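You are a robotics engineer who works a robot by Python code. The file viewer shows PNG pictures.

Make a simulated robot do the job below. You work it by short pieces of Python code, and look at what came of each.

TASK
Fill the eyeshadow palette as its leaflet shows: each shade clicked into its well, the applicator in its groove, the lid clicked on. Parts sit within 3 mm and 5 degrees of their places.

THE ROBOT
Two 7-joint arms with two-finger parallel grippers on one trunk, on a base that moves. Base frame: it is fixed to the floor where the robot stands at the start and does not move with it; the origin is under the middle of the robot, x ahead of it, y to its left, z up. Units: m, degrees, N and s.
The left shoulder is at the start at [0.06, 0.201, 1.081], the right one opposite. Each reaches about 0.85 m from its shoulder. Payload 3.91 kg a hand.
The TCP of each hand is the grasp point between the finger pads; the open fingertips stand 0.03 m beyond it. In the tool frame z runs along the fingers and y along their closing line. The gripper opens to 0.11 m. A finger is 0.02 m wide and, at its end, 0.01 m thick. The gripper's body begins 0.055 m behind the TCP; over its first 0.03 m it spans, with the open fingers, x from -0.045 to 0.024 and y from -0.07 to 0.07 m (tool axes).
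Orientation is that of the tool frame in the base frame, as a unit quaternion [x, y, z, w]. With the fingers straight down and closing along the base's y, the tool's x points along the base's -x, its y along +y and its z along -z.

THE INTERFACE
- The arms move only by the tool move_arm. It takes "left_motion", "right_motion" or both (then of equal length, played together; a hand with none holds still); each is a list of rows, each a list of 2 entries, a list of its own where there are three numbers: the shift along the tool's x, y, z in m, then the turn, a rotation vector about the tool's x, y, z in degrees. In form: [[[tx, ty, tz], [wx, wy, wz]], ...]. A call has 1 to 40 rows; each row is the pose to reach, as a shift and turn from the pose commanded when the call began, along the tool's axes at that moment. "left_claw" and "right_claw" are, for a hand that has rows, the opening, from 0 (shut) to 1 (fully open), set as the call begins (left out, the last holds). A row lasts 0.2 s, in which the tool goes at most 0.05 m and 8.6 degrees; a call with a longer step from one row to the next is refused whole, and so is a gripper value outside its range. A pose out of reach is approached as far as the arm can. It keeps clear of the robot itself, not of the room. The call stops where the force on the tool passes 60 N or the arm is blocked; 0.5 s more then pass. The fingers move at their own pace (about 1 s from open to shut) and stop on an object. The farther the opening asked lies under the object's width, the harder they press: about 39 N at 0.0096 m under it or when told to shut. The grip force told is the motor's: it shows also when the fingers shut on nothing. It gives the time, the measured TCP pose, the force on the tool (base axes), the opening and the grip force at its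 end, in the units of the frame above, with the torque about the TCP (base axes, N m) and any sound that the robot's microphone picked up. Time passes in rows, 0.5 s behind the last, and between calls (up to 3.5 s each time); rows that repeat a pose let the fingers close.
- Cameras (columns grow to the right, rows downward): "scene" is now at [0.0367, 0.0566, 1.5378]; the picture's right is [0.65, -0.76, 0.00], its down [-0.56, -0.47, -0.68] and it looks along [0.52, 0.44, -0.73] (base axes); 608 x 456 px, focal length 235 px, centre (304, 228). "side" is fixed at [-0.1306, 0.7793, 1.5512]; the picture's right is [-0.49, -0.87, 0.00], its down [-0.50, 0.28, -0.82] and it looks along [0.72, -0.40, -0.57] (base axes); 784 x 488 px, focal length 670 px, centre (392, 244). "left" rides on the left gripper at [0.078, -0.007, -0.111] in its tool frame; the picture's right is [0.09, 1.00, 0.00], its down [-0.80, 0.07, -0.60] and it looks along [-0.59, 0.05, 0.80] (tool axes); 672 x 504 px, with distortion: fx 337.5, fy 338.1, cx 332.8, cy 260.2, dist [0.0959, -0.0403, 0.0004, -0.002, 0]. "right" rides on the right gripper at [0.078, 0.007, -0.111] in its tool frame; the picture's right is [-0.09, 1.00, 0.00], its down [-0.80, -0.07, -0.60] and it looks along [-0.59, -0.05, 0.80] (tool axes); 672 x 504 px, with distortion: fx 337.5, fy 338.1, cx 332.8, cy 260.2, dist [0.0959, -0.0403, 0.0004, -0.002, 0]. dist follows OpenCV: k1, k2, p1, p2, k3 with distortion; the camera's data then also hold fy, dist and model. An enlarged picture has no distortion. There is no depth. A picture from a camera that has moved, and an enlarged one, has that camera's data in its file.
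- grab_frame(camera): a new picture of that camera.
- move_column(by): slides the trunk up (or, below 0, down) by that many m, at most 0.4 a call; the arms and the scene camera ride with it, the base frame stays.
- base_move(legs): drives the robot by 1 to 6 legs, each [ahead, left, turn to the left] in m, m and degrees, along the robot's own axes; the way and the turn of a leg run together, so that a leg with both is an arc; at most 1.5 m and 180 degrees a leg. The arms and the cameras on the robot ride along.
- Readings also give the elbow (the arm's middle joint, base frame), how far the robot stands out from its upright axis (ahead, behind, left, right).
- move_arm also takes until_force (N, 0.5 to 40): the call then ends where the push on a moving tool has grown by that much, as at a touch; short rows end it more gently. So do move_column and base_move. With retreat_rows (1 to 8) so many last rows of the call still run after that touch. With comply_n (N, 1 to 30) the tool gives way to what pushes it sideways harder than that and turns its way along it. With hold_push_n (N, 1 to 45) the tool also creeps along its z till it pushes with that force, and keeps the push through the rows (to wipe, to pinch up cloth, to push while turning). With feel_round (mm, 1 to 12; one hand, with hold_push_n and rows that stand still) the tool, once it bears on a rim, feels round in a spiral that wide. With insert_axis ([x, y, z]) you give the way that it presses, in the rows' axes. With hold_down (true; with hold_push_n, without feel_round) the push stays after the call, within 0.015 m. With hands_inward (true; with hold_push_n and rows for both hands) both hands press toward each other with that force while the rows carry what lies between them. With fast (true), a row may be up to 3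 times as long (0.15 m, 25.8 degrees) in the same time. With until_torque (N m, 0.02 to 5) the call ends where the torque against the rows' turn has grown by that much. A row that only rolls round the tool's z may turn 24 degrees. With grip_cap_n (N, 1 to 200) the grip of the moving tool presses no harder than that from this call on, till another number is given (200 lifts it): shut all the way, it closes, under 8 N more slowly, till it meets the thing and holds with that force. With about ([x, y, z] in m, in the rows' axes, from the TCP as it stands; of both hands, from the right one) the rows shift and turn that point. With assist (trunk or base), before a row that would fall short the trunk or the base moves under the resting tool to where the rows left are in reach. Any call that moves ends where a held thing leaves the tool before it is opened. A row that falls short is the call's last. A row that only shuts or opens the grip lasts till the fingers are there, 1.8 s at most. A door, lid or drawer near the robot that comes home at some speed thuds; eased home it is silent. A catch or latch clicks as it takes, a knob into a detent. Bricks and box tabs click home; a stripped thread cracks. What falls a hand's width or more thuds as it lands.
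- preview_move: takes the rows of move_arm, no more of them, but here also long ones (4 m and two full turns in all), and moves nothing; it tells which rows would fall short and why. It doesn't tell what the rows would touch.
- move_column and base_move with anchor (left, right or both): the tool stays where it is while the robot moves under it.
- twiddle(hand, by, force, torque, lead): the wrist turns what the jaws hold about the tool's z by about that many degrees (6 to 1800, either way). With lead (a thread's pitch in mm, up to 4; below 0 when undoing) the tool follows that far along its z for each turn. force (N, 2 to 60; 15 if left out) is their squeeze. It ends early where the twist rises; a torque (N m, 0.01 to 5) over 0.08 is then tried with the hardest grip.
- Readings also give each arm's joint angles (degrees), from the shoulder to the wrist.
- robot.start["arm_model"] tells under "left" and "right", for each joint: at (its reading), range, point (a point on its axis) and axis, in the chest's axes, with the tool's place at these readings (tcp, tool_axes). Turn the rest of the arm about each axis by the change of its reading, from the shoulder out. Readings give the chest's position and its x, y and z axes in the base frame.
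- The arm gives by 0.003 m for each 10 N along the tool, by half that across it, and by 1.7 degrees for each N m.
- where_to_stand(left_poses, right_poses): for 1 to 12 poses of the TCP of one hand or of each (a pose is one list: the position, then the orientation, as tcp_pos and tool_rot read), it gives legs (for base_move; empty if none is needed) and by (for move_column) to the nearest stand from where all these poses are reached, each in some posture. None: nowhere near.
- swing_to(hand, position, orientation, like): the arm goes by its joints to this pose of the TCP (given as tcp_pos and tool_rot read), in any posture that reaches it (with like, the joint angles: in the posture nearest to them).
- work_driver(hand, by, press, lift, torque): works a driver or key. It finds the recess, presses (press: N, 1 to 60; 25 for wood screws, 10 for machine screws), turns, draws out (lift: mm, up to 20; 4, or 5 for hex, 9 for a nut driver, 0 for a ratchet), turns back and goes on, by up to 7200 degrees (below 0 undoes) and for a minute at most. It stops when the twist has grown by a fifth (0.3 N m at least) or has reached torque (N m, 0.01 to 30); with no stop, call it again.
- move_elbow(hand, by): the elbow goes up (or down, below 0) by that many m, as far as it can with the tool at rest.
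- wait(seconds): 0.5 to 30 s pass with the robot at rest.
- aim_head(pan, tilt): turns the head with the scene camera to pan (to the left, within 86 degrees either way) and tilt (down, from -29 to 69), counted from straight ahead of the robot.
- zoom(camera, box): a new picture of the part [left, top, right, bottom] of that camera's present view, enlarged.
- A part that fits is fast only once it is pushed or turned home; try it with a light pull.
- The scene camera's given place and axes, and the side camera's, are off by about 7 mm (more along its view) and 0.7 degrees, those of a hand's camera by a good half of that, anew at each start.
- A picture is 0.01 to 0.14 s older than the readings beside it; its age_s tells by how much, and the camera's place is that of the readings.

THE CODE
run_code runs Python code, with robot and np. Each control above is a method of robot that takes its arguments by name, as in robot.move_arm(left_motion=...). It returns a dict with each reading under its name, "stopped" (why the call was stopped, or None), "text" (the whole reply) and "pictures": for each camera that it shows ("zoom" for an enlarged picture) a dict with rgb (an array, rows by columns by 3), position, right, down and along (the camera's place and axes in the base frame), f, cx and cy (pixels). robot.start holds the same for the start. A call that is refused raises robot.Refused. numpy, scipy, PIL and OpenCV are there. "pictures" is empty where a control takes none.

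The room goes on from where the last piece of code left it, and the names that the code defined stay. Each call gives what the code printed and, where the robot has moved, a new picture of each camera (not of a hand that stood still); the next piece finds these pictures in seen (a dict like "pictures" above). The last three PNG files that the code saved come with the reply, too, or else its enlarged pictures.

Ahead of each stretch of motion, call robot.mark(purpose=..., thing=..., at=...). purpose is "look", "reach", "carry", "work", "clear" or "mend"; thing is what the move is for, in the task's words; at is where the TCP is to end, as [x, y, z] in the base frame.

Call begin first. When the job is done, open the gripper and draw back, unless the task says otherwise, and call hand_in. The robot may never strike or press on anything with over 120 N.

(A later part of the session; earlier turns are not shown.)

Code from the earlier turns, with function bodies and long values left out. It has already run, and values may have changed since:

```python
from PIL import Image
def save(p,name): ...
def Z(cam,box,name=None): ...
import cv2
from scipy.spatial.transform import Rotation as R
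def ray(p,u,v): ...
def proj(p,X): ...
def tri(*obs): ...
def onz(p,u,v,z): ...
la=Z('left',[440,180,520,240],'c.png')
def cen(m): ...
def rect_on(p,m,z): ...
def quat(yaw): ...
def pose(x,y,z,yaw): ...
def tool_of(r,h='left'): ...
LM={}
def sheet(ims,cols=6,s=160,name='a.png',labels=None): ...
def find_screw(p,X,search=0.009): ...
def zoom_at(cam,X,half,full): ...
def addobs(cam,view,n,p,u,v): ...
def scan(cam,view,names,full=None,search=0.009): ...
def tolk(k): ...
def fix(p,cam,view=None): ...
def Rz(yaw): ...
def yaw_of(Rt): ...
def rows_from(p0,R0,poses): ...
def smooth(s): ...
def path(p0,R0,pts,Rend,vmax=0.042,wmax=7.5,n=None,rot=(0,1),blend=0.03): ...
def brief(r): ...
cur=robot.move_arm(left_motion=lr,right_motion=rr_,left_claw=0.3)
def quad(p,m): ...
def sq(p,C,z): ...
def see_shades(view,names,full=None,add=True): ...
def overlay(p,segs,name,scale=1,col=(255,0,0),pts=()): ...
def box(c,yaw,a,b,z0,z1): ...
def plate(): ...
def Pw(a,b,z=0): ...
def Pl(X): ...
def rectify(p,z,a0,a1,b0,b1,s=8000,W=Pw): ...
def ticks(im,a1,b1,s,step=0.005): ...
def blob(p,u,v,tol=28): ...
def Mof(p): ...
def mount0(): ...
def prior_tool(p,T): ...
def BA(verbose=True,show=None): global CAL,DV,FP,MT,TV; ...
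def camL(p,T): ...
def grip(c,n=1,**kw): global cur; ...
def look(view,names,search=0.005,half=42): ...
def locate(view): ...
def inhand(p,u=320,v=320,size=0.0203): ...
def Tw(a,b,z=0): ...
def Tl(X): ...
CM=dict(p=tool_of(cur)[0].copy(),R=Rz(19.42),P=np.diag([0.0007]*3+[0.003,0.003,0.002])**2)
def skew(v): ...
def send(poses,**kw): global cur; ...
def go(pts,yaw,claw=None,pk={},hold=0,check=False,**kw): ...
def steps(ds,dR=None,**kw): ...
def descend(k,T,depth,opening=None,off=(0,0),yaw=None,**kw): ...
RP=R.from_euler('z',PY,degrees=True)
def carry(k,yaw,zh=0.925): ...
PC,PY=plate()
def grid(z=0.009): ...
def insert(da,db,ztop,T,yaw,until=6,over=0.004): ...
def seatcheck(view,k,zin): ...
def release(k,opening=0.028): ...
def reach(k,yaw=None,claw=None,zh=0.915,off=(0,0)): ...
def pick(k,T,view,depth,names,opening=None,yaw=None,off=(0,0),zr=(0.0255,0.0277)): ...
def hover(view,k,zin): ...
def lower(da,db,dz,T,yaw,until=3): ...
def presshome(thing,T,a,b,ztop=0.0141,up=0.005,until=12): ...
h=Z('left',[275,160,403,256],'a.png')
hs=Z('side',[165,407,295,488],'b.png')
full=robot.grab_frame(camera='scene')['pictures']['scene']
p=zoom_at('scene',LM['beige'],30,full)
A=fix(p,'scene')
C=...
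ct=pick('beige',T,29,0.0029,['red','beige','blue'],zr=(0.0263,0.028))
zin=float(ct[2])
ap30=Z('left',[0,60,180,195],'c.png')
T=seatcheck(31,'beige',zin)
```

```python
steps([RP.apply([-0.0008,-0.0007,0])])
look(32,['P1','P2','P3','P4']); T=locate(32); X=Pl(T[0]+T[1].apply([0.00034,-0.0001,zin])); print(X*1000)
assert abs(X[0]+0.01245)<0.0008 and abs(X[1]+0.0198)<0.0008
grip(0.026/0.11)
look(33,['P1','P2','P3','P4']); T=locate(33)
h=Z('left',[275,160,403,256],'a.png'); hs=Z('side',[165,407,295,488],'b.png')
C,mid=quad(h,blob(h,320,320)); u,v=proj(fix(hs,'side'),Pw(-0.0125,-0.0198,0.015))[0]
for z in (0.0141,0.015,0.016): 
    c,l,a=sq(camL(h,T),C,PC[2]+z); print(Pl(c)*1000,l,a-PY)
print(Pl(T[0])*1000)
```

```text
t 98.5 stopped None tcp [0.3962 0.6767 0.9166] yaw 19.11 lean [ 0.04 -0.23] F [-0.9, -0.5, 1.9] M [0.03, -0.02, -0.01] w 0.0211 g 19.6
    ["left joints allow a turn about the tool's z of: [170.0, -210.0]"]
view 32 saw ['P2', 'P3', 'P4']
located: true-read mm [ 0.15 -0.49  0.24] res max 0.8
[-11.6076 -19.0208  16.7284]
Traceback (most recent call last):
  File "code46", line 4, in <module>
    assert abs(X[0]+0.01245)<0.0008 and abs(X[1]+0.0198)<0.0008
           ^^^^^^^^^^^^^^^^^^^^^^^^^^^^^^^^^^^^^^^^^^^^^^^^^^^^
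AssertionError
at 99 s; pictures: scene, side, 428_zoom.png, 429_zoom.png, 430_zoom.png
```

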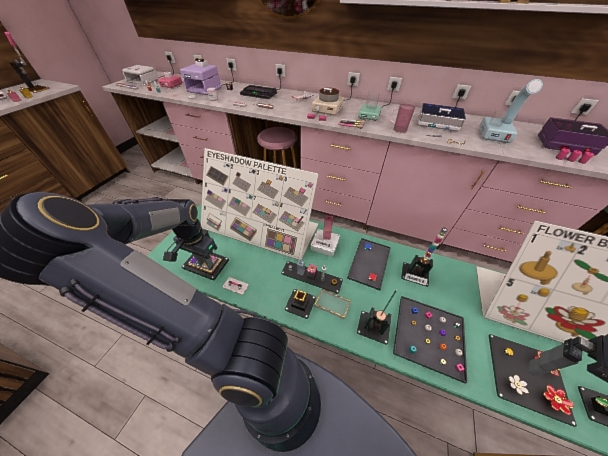

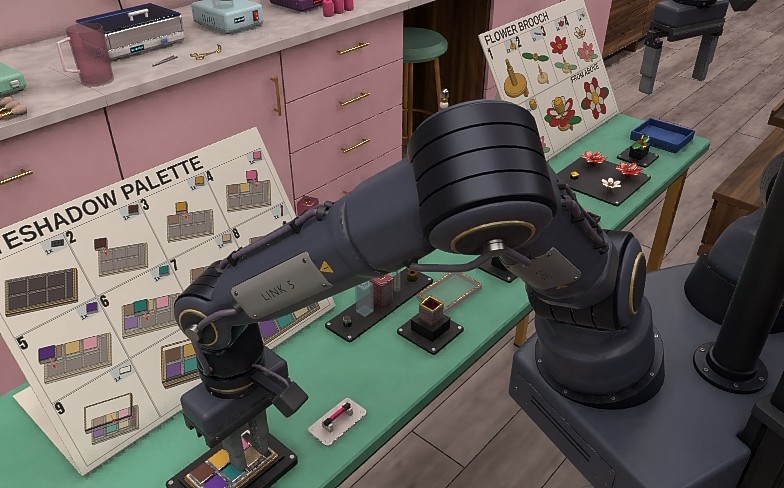

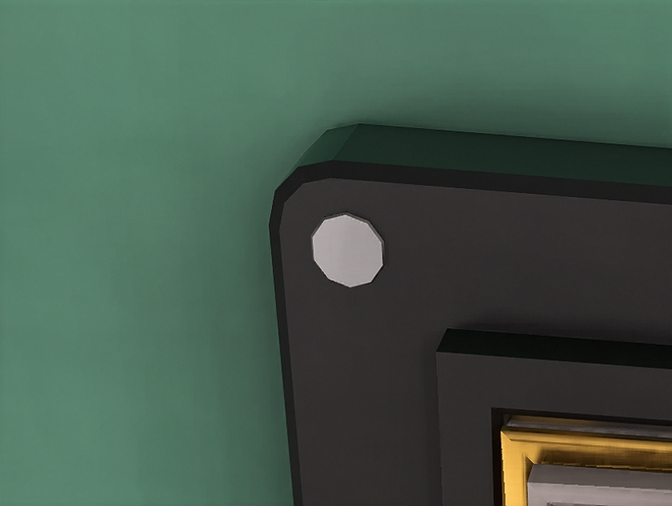

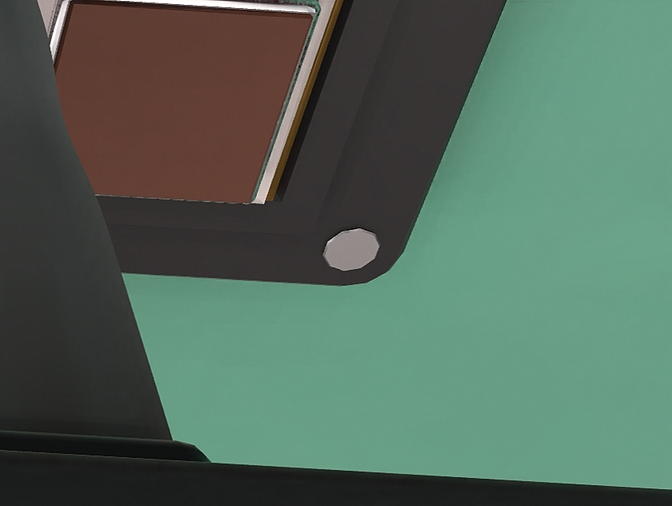

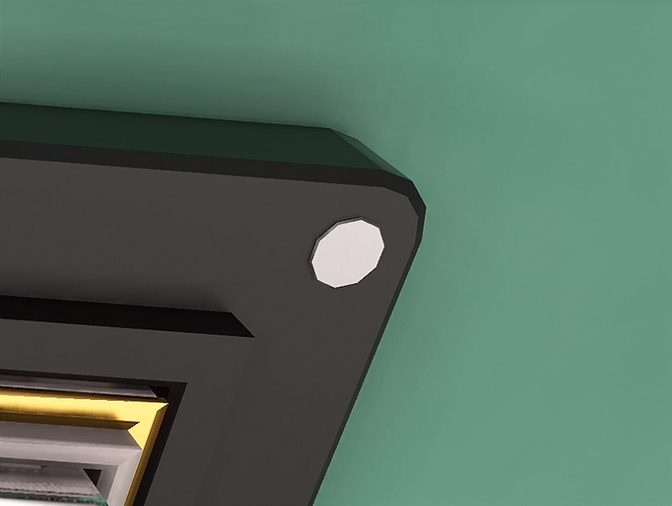

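```python
g=robot.grab_frame(camera='left'); print(g['text'])
if 'left_tcp_pos' in g: cur=g
look(33,['P1','P2','P3','P4']); T=locate(33); X=Pl(T[0]+T[1].apply([0.00034,-0.0001,zin])); print(X*1000)
h=Z('left',[275,160,403,256],'a.png'); hs=Z('side',[165,407,295,488],'b.png')
```

```text
taken
view 33 saw ['P2', 'P3', 'P4']
located: true-read mm [ 0.15 -0.48  0.25] res max 0.7
[-11.6065 -19.0184  16.7345]
at 99 s; pictures: a.png, b.png
```

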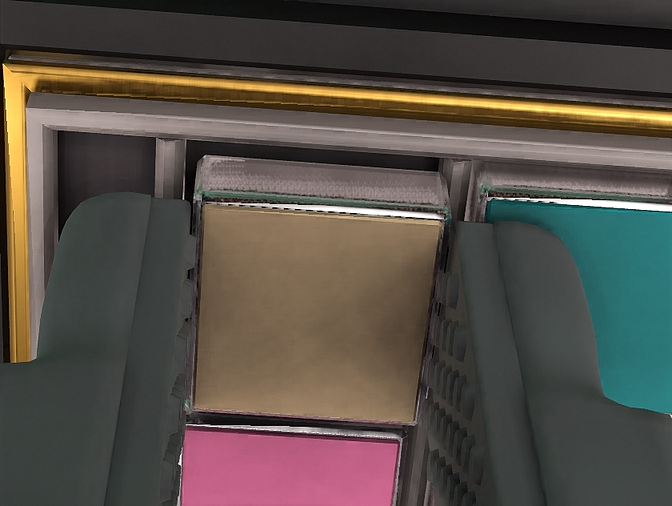

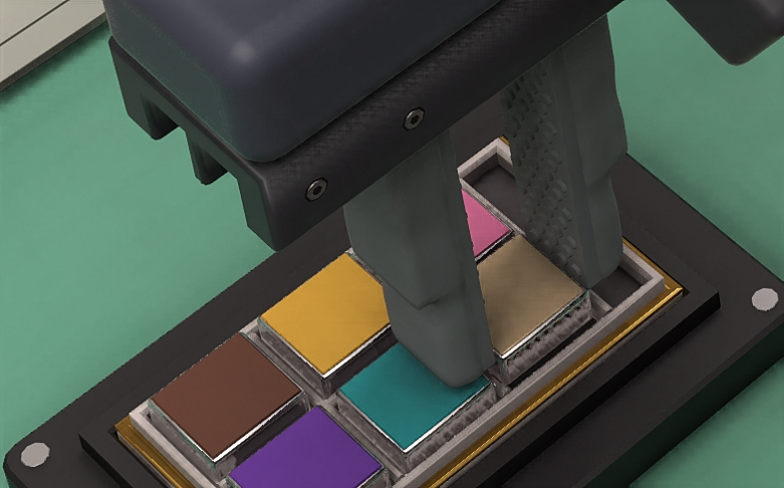

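```python
cur=robot.wait(seconds=0.5); brief(cur)
look(34,['P1','P2','P3','P4']); T=locate(34); X=Pl(T[0]+T[1].apply([0.00034,-0.0001,zin])); print(X*1000)
h=Z('left',[275,160,403,256],'a.png'); hs=Z('side',[165,407,295,488],'b.png')
```

```text
t 99.0 stopped None tcp [0.3953 0.6758 0.9162] yaw 19.11 lean [ 0.04 -0.23] F [0.2, -0.1, 0.1] M [0.02, 0.02, 0.02] w 0.0211 g 19.5
view 34 saw ['P2', 'P3', 'P4']
located: true-read mm [ 0.56  0.34 -0.02] res max 0.5
[-12.1046 -18.9308  16.0684]
at 99 s; pictures: scene, side, a.png, b.png
```

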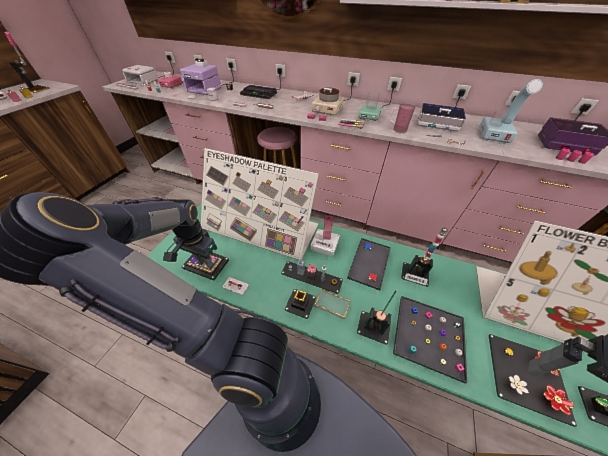

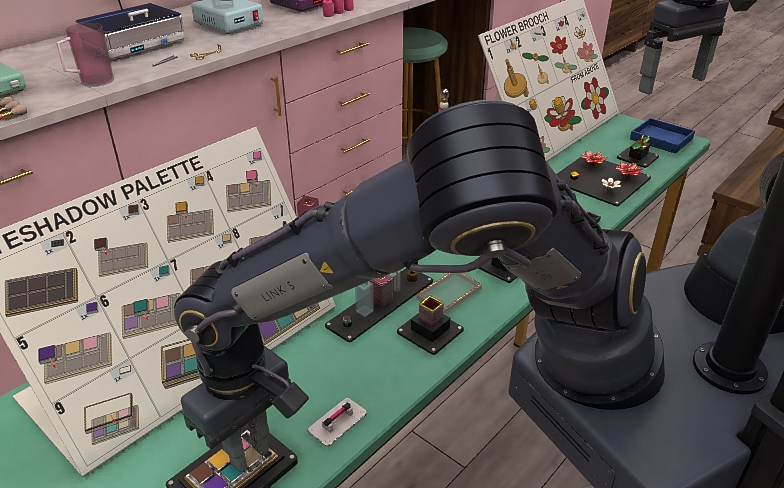

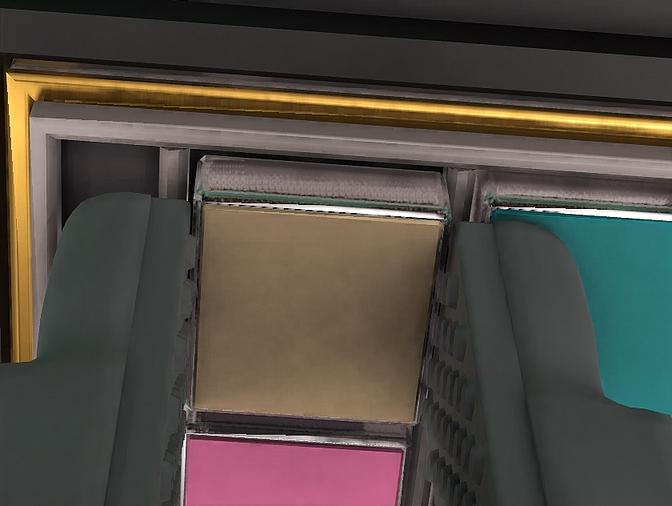

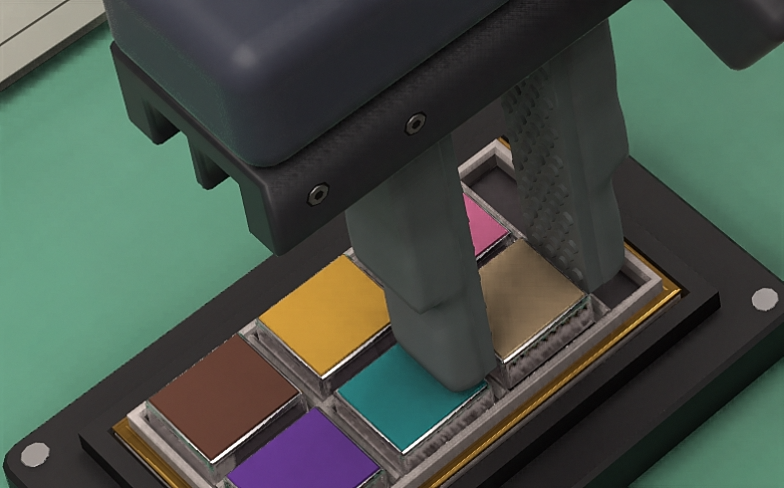

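```python
grip(0.026/0.11)
look(35,['P1','P2','P3','P4']); T=locate(35)
h=Z('left',[275,160,403,256],'c.png')
C,mid=quad(h,blob(h,320,320)); c,l,a=sq(camL(h,T),C,PC[2]+0.015); X=Pl(c); print(X*1000,l,a-PY)
assert abs(X[0]+0.01245)<0.0015 and abs(X[1]+0.0194)<0.0012 and abs(a-PY)<2
presshome('beige shade',T,-0.0125,-0.0194)
look(36,['P1','P2','P3','P4']); T=locate(36); print(Pl(T[0])*1000)
h=Z('left',[275,160,403,256],'a.png'); hs=Z('side',[165,407,295,488],'b.png')
```

```text
t 100.6 stopped None tcp [0.3953 0.6758 0.9162] yaw 19.11 lean [-0.06 -0.36] F [0.2, -1.2, 0.1] M [0.04, 0.0, 0.0] w 0.0262 g 0.7
    ["left joints allow a turn about the tool's z of: [170.0, -210.0]"]
view 35 saw ['P2', 'P3', 'P4']
located: true-read mm [ 0.53  0.39 -0.07] res max 0.9
[-12.6185 -19.0612  15.    ] [20.11 20.36 19.92 20.38] 0.003920608765735523
t 101.2 stopped None tcp [0.3952 0.6746 0.9216] yaw 19.11 lean [-0.06 -0.36] F [-0.4, 0.8, 0.3] M [-0.03, 0.02, 0.02] w 0.0262 g 0.1
    ["left joints allow a turn about the tool's z of: [170.0, -210.0]"]
t 103.6 stopped None tcp [0.3964 0.6738 0.9155] yaw 19.11 lean [ 0.02 -0.11] F [-0.7, -0.8, 10.0] M [0.01, 0.01, 0.0] w 0.0002 g 29.9
    ["left joints allow a turn about the tool's z of: [170.0, -210.0]", 'heard: snap']
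view 36 saw ['P1', 'P2', 'P3', 'P4']
located: true-read mm [-0.01 -0.34  0.43] res max 0.4
[-12.1649 -21.4419  43.5607]
at 104 s; pictures: scene, left, side, c.png, a.png, b.png
```

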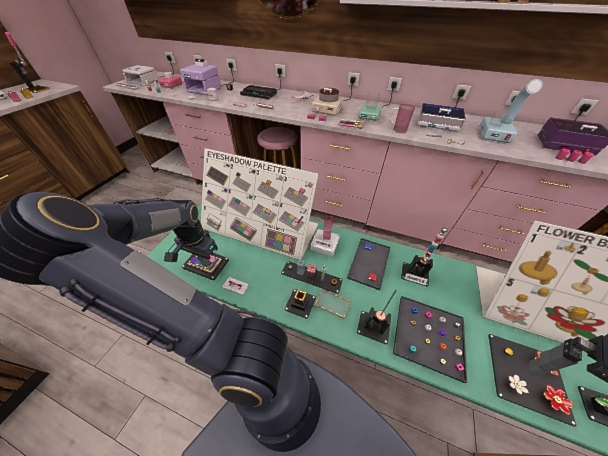

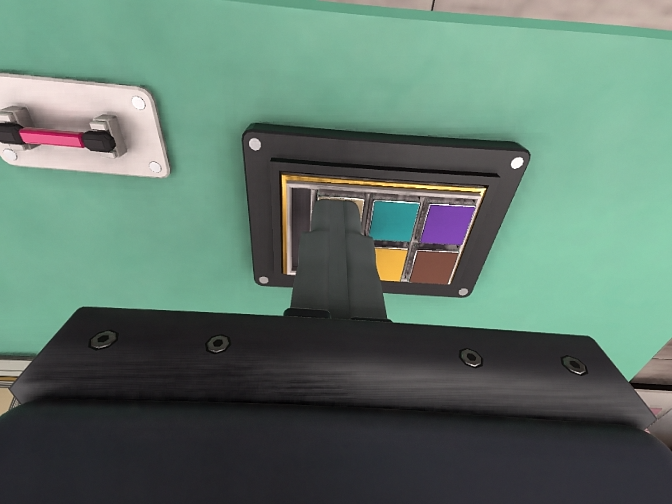

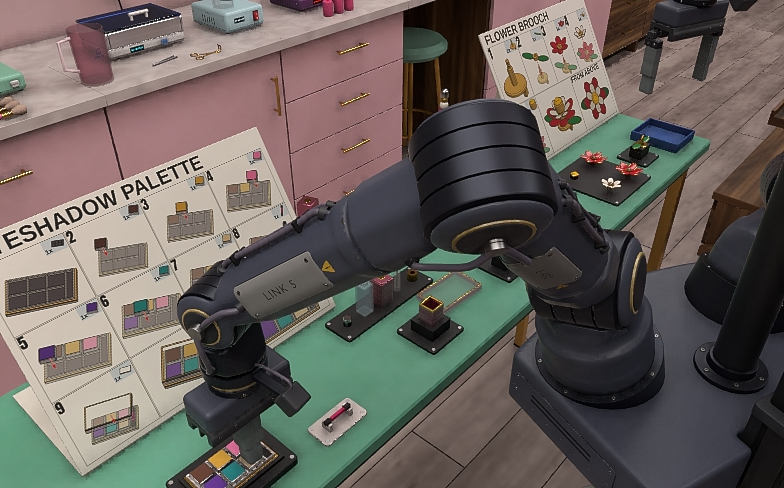

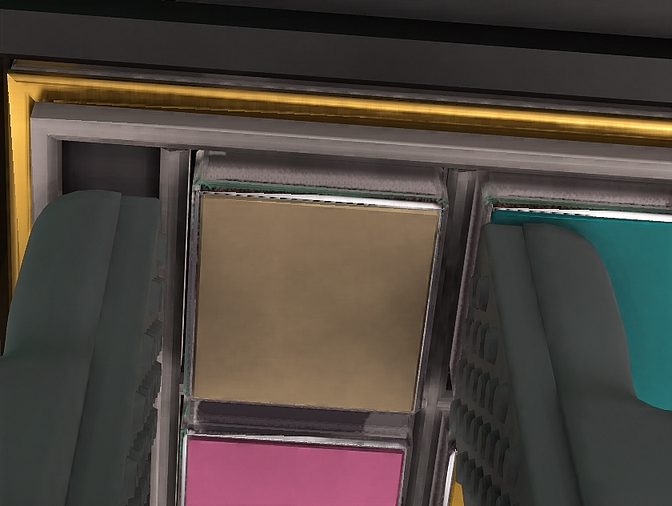

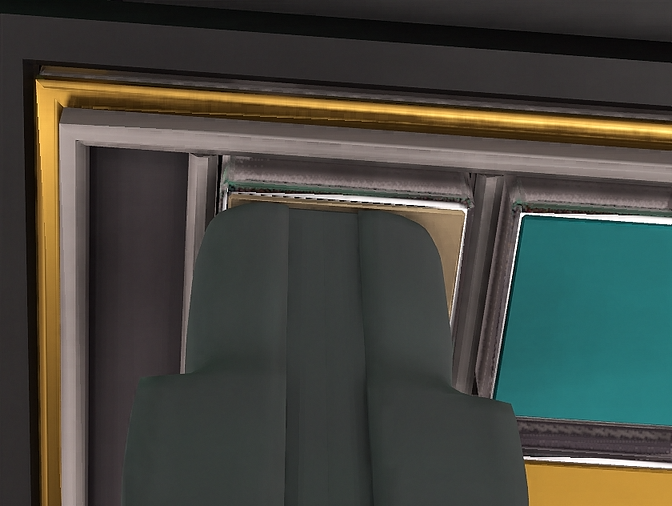

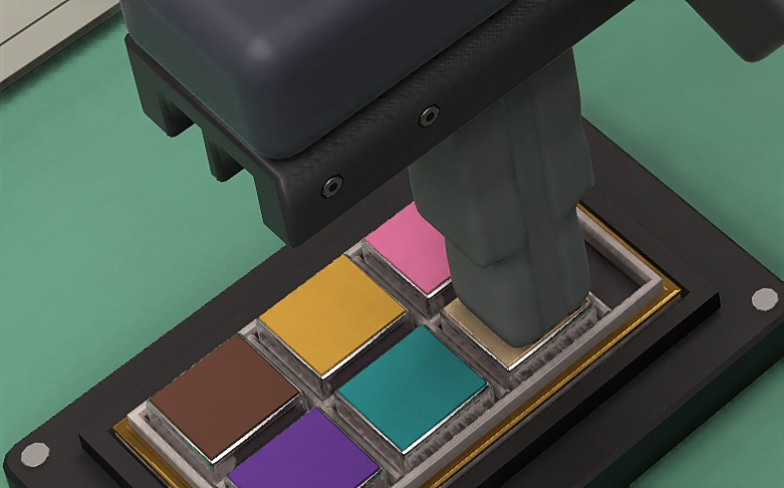

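```python
BA(show=['A1','A2','A3','A4','P1','H1'])
PC,PY=plate(); RP=R.from_euler('z',PY,degrees=True)
AC=np.mean([LM['A%d'%i] for i in (1,2,3,4)],0)
def Aw(a,b,z=0): return AC+RP.apply([a,b,z])
def Al(X): return RP.inv().apply(np.array(X)-AC)
sa2=Z('side',[296,390,380,442])
A=fix(sa2,'side'); B=camL(ap30,TV[30]); Cc=camL(la,TV[0])
Image.fromarray(cv2.resize(sa2['rgb'],None,fx=1.6,fy=1.6,interpolation=cv2.INTER_CUBIC)).save('a.png')
Image.fromarray(cv2.resize(ap30['rgb'][130:360,0:500],None,fx=2.5,fy=2.5,interpolation=cv2.INTER_CUBIC)).save('b.png')
Image.fromarray(np.vstack([ticks(rectify(p,0.016,-0.012,0.012,-0.035,0.035,14000,Aw),0.012,0.035,14000) for p in (A,B,Cc)])).save('c.png')
print(AC,PC,PY)
```

```text
rms 0.27 0.2 bad [] FP [0.0097 0.0008 0.0296] fing [-0.5  0.2 -0.3  1.  -0.  -0.3 -0.3 -0.7 -0.2  0.4 -0.3  0.3 -0.7  0.6  0.3 -0.3  1.   0.9 -0.5  0.5 -0.7 -0.4  0.2  0.1]
mount [  77.7319   -7.3372 -108.6401] [ 0.1288 -0.1714  0.2017] [0.1408 0.285  0.3728]
A1 [0.417  0.5886 0.8641] [0.1 0.1 0.5]
A2 [0.3907 0.5793 0.8641] [0.1 0.1 0.5]
A3 [0.4117 0.52   0.8641] [0.2 0.2 0.5]
A4 [0.438  0.5293 0.8641] [0.1 0.2 0.5]
H1 [0.4859 0.3182 0.8663] [0.2 0.2 0.5]
P1 [0.457  0.6554 0.8721] [0.1 0.1 0.5]
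view 0 true-read mm [-0.38 -0.29 -0.08] [-0.01  0.1  -0.01]
view 1 true-read mm [-0.36  0.59 -0.77] [-0.02  0.1   0.04]
view 2 true-read mm [-0.24 -0.07  0.49] [0.01 0.07 0.03]
view 3 true-read mm [ 0.74 -0.12  0.21] [-0.03 -0.04 -0.09]
view 4 true-read mm [-1.16  1.04 -0.94] [ 0.08 -0.01 -0.04]
view 5 true-read mm [-0.04 -0.29  0.5 ] [-0.02 -0.02 -0.01]
view 6 true-read mm [ 0.21 -0.34  0.08] [-0.01  0.04  0.07]
view 7 true-read mm [ 0.3  -0.5  -0.36] [-0.03 -0.   -0.06]
view 8 true-read mm [ 0.05 -0.1  -1.36] [-0.    0.04 -0.  ]
view 9 true-read mm [-0.31 -0.02  0.22] [ 0.07 -0.02  0.04]
view 10 true-read mm [ 0.44 -0.39  0.8 ] [ 0.01 -0.05  0.07]
view 11 true-read mm [-0.42 -0.69 -0.25] [ 0.01 -0.03 -0.02]
view 12 true-read mm [ 0.45 -0.03 -0.  ] [0.01 0.03 0.04]
view 13 true-read mm [-1.01 -0.04  0.62] [-0.04 -0.01 -0.04]
view 14 true-read mm [-0.89  0.55  0.6 ] [ 0.1  -0.01  0.05]
view 15 true-read mm [-0.89  0.59  0.48] [-0.04  0.01  0.04]
view 16 true-read mm [-1.13  0.22 -0.98] [ 0.05  0.05 -0.04]
view 17 true-read mm [-0.73 -0.94 -0.14] [0.04 0.01 0.03]
view 18 true-read mm [ 0.19 -0.76 -0.43] [ 0.   -0.    0.05]
view 19 true-read mm [ 0.14  0.34 -0.39] [-0.03  0.02 -0.03]
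view 20 true-read mm [-0.32 -1.4   0.04] [-0.05  0.02  0.18]
view 21 true-read mm [0.02 1.27 0.62] [-0.01  0.07 -0.02]
view 22 true-read mm [ 0.59 -0.02 -0.62] [ 0.06 -0.06 -0.01]
view 23 true-read mm [-0.49  0.06  0.65] [-0.08  0.01 -0.01]
view 24 true-read mm [0.88 1.14 0.24] [ 0.01  0.05 -0.12]
view 25 true-read mm [-0.36  0.38 -0.26] [-0.    0.03 -0.01]
view 26 true-read mm [0.4  0.7  0.66] [-0.   -0.01  0.03]
view 27 true-read mm [ 0.46 -0.11 -0.37] [ 0.01  0.   -0.02]
view 28 true-read mm [0.02 0.51 0.49] [-0.02 -0.03  0.06]
view 30 true-read mm [ 0.35 -0.15  0.63] [-0.02  0.01 -0.05]
view 31 true-read mm [-0.07 -0.31  0.01] [ 0.04 -0.04 -0.03]
view 32 true-read mm [-0.02 -0.32  0.02] [ 0.03 -0.04 -0.04]
view 33 true-read mm [-0.02 -0.32  0.02] [ 0.03 -0.03 -0.04]
view 34 true-read mm [ 0.39  0.5  -0.25] [ 0.02 -0.01 -0.02]
view 35 true-read mm [ 0.35  0.56 -0.29] [ 0.09 -0.06 -0.02]
view 36 true-read mm [-0.18 -0.16  0.22] [ 0.01 -0.04 -0.04]
[0.4144 0.5543 0.8641] [0.4005 0.6979 0.8721] 19.539235683132418
at 104 s; pictures: a.png, b.png, c.png
```

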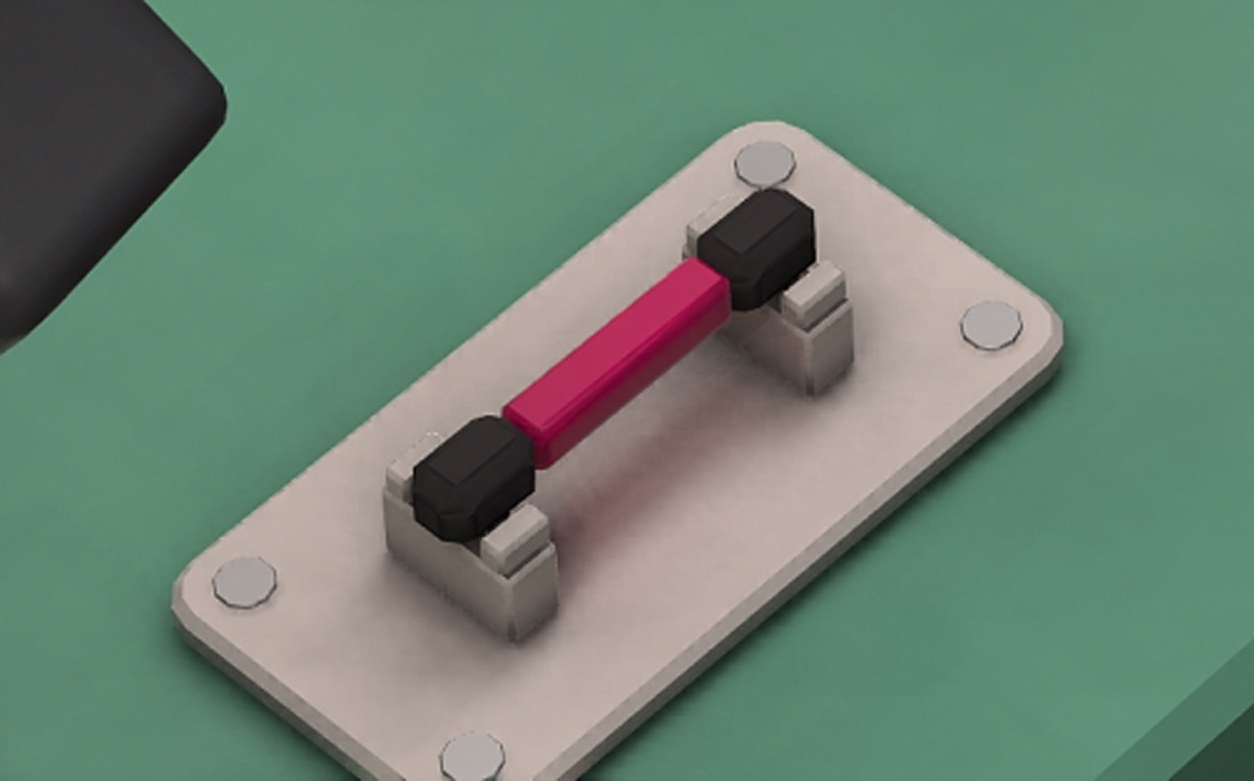

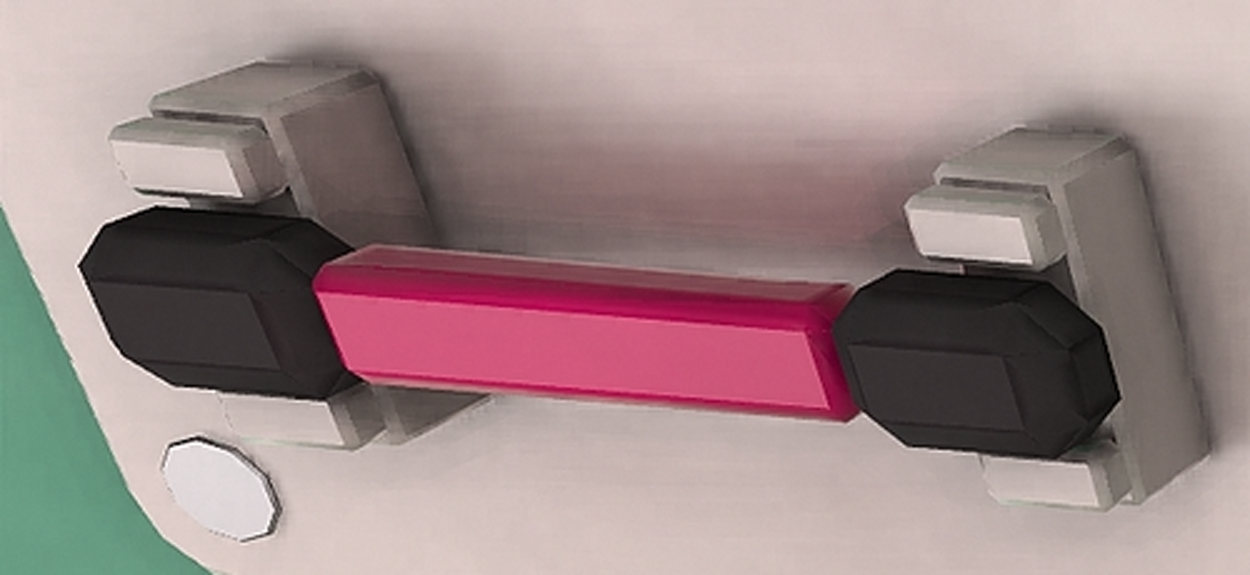

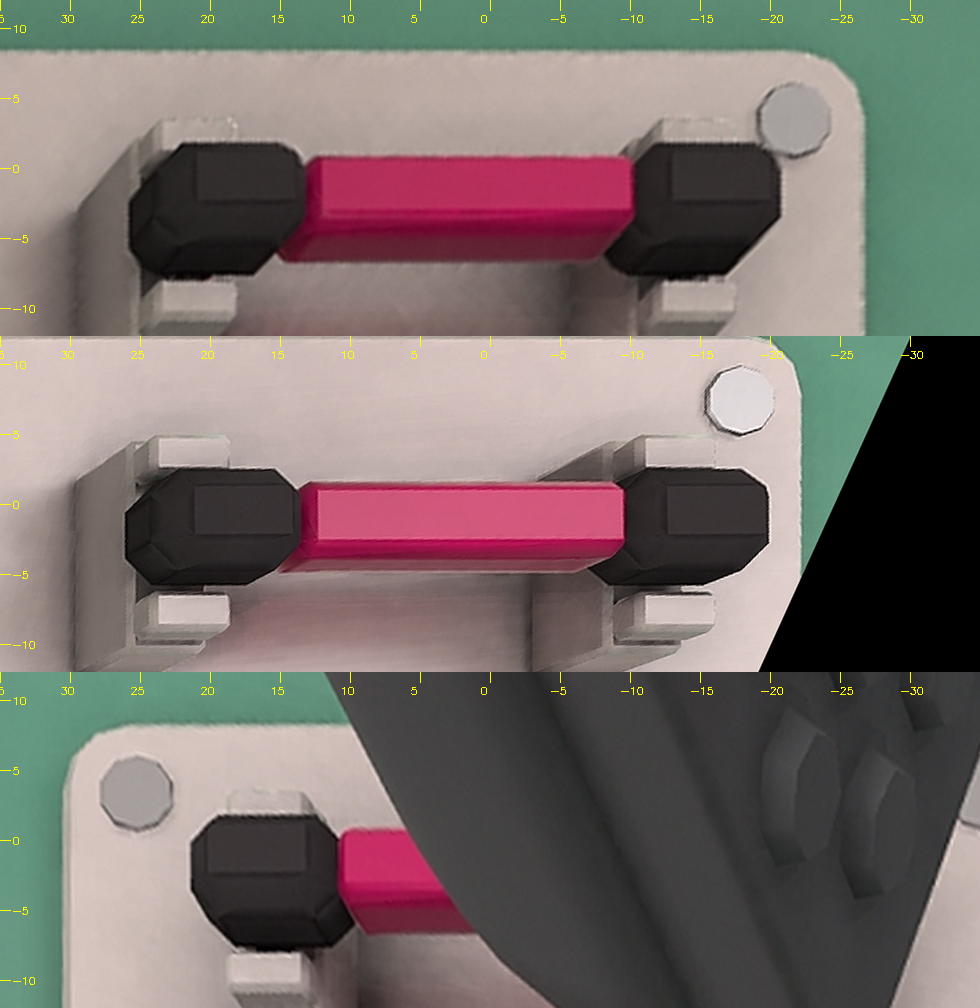

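```python
g=Aw(-0.004,0,0); p=CM['p']
robot.mark(purpose='reach',thing='applicator',at=[float(g[0]),float(g[1]),0.9045])
go([[p[0],p[1],0.95],[g[0],g[1],0.95],[g[0],g[1],0.918]],PY,claw=0.055/0.11,pk=dict(blend=0.03,vmax=0.035),check=True)
look(37,['A1','A2','A3','A4','P1','P2','H2']); T=locate(37); print(Al(T[0])*1000,yaw_of(T[1])-PY)
ap37=Z('left',[245,140,425,275],'a.png'); ps1=Z('side',[165,407,295,488],'c.png')
Image.fromarray(ticks(rectify(camL(ap37,T),0.015,-0.012,0.012,-0.035,0.035,16000,Aw),0.012,0.035,16000)).save('b.png')
```

```text
8 every row is in reach
t 105.7 stopped None tcp [0.4115 0.5533 0.9178] yaw 19.58 lean [-0.11 -0.02] F [-0.2, 0.4, -0.8] M [0.01, 0.0, 0.0] w 0.0549 g 0.0
    ["left joints allow a turn about the tool's z of: [190.0, -200.0]"]
view 37 saw ['A2', 'A3', 'P2']
located: true-read mm [-0.48  0.04 -0.25] res max 3.1
[-3.4641  0.2042 53.4636] 0.04701142578700157
at 106 s; pictures: scene, left, side, a.png, c.png, b.png
```

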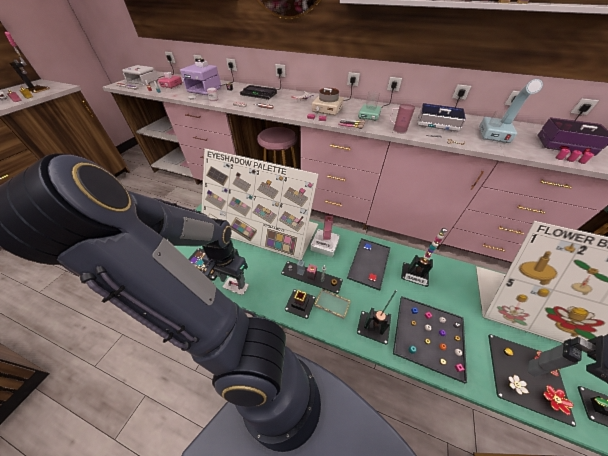

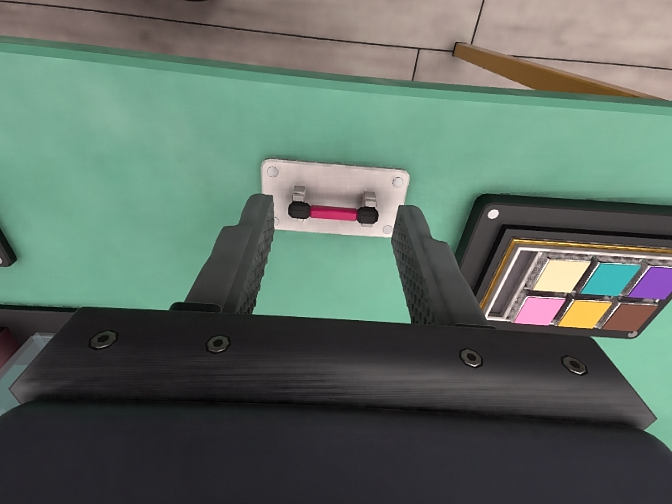

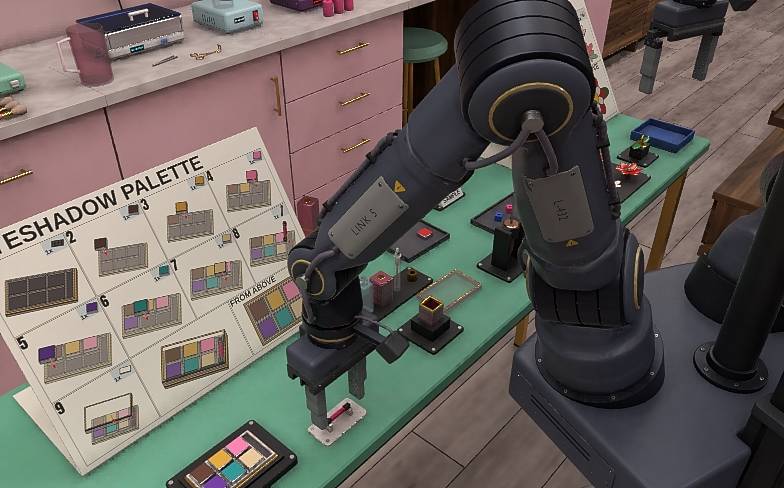

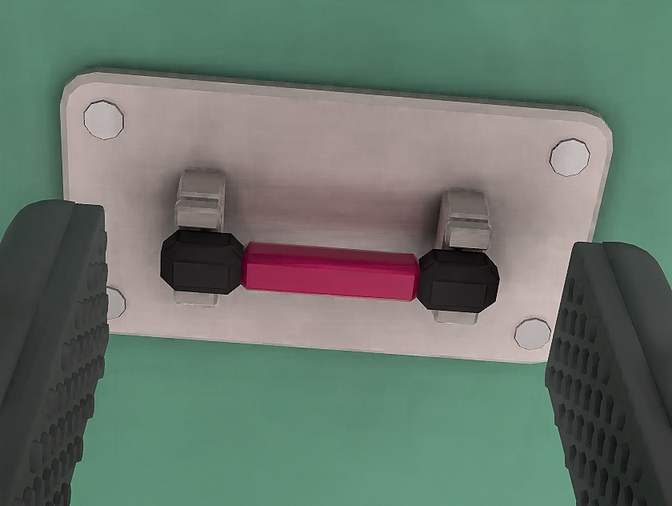

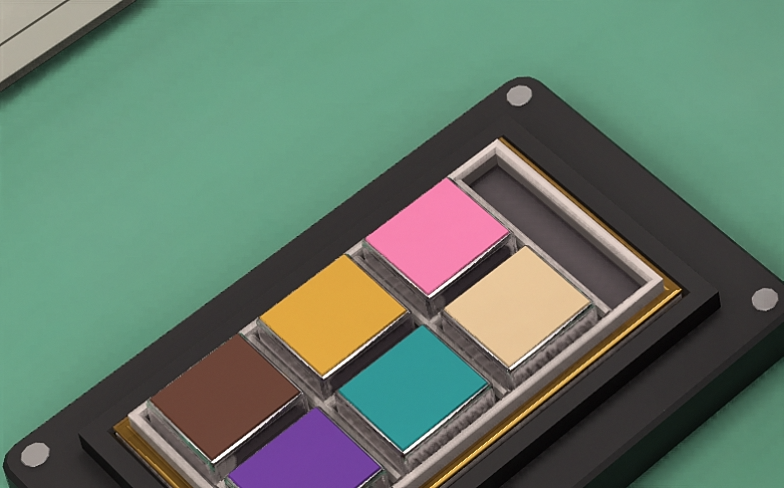

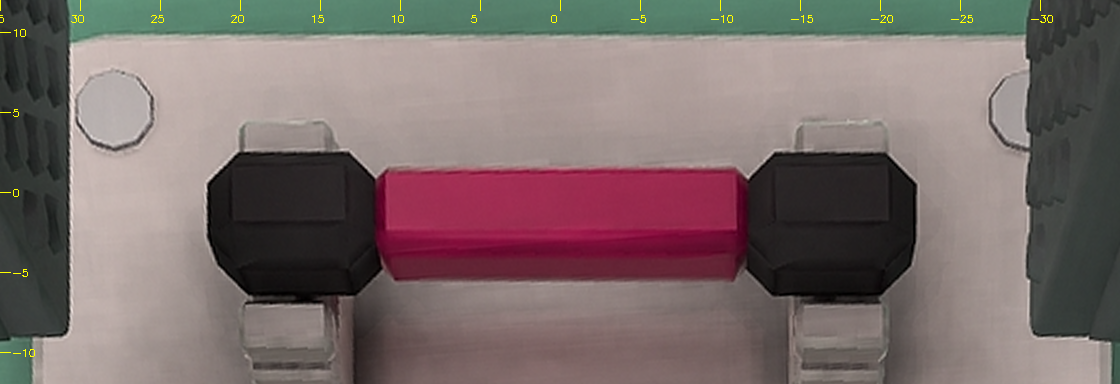

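```python
d=Aw(-0.004,0,0.0399)-T[0]
steps([[d[0],d[1],d[2]*s] for s in (0.3,0.7,1.0)])
look(38,['A1','A2','A3','A4','P2']); T=locate(38); X=Al(T[0]); print(X*1000,yaw_of(T[1])-PY)
if abs(X[0]+0.004)<0.0015 and abs(X[1])<0.0015 and 0.039<X[2]<0.0408:
    grip(0.0412/0.11)
ap38=Z('left',[245,140,425,275],'a.png'); sa3=Z('side',[285,380,395,450],'b.png')
```

```text
t 106.7 stopped None tcp [0.4109 0.5525 0.9041] yaw 19.58 lean [-0.11 -0.02] F [-0.8, -0.4, -0.4] M [0.0, 0.04, -0.01] w 0.0549 g 0.1
    ["left joints allow a turn about the tool's z of: [190.0, -190.0]"]
view 38 saw ['P2']
located: true-read mm [ 0.58 -0.13 -0.37] res max 0.1
[-3.3552 -0.871  39.6464] 0.03513582909275215
t 107.5 stopped None tcp [0.4106 0.5523 0.9045] yaw 19.58 lean [-0.23 -0.04] F [0.1, 0.2, -0.2] M [0.0, 0.02, -0.03] w 0.0443 g 12.6
    ["left joints allow a turn about the tool's z of: [190.0, -190.0]"]
at 108 s; pictures: scene, left, side, a.png, b.png
```

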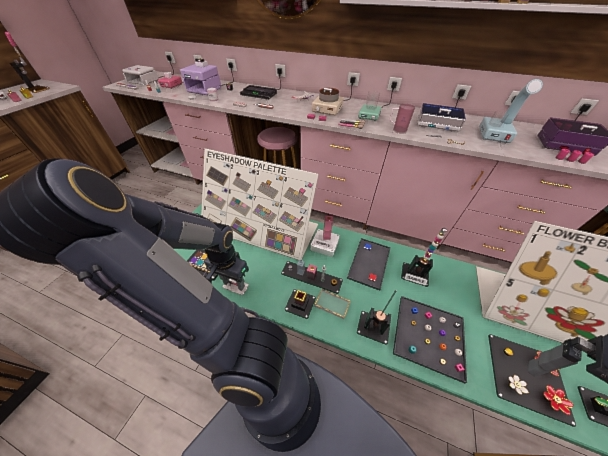

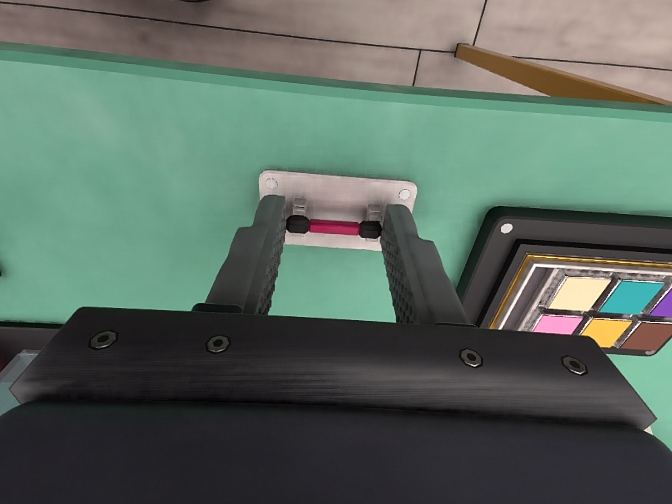

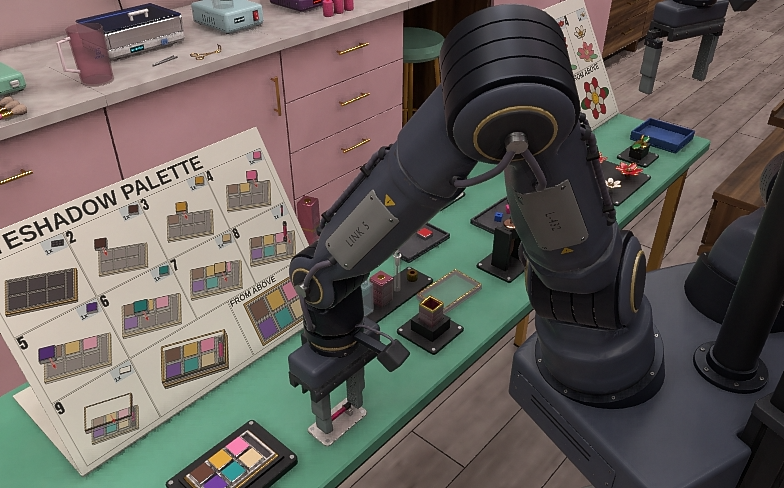

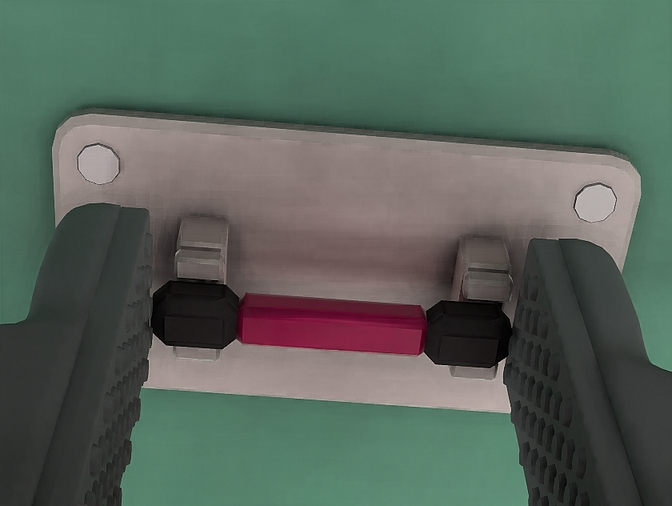

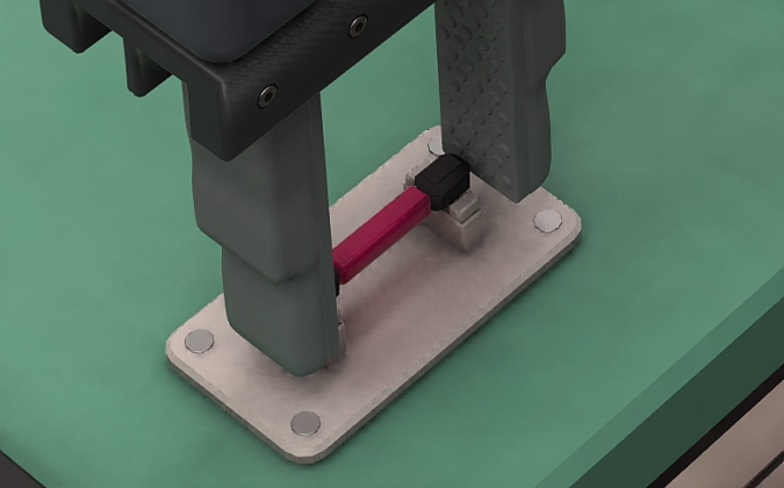

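```python
def tool_rect(p,z,a0=-0.012,a1=0.012,b0=-0.03,b1=0.03,s=16000):
    q=camL(p,(np.zeros(3),R.identity()))
    return ticks(rectify(q,0,a0,a1,b0,b1,s,lambda a,b,zz:np.array([-a,b,z])),a1,b1,s)
g=Pw(0,-0.0374-0.0034); p=CM['p']
robot.mark(purpose='carry',thing='applicator',at=[float(g[0]),float(g[1]),0.911])
go([[p[0],p[1],0.955],[g[0],g[1],0.955],[g[0],g[1],0.921]],PY+90,pk=dict(blend=0.03,vmax=0.035,wmax=8.4,rot=(0.1,0.9)),check=True)
look(39,['P1','P2','P3','P4','A1','A2']); T=locate(39); print(Pl(T[0])*1000,yaw_of(T[1])-PY,np.degrees(T[1].apply([0,0,1])[:2]))
ap39=Z('left',[245,140,425,275],'a.png'); hs=Z('side',[185,390,315,471],'c.png')
im1=tool_rect(ap38,0.0248); im2=tool_rect(ap39,0.0248)
im3=ticks(rectify(camL(ap39,T),0.0087,-0.052,-0.022,-0.03,0.03,16000,lambda a,b,z:Pw(-b,a,z)),-0.022,0.03,16000)
Image.fromarray(np.vstack([im1,im2,im3])).save('b.png')
```

```text
16 every row is in reach
t 111.0 stopped None tcp [0.4139 0.6588 0.921 ] yaw 109.54 lean [0.29 0.21] F [-1.1, 0.8, -0.5] M [0.0, -0.02, 0.02] w 0.0442 g 12.8
    ["left joints allow a turn about the tool's z of: [260.0, -110.0]"]
view 39 saw ['P1', 'P2', 'A1', 'A2']
located: true-read mm [-0.32  0.36  0.38] res max 0.6
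[ -0.6466 -40.9321  49.2673] 89.94567022437182 [0.2959 0.1149]
at 111 s; pictures: scene, left, side, a.png, c.png, b.png
```

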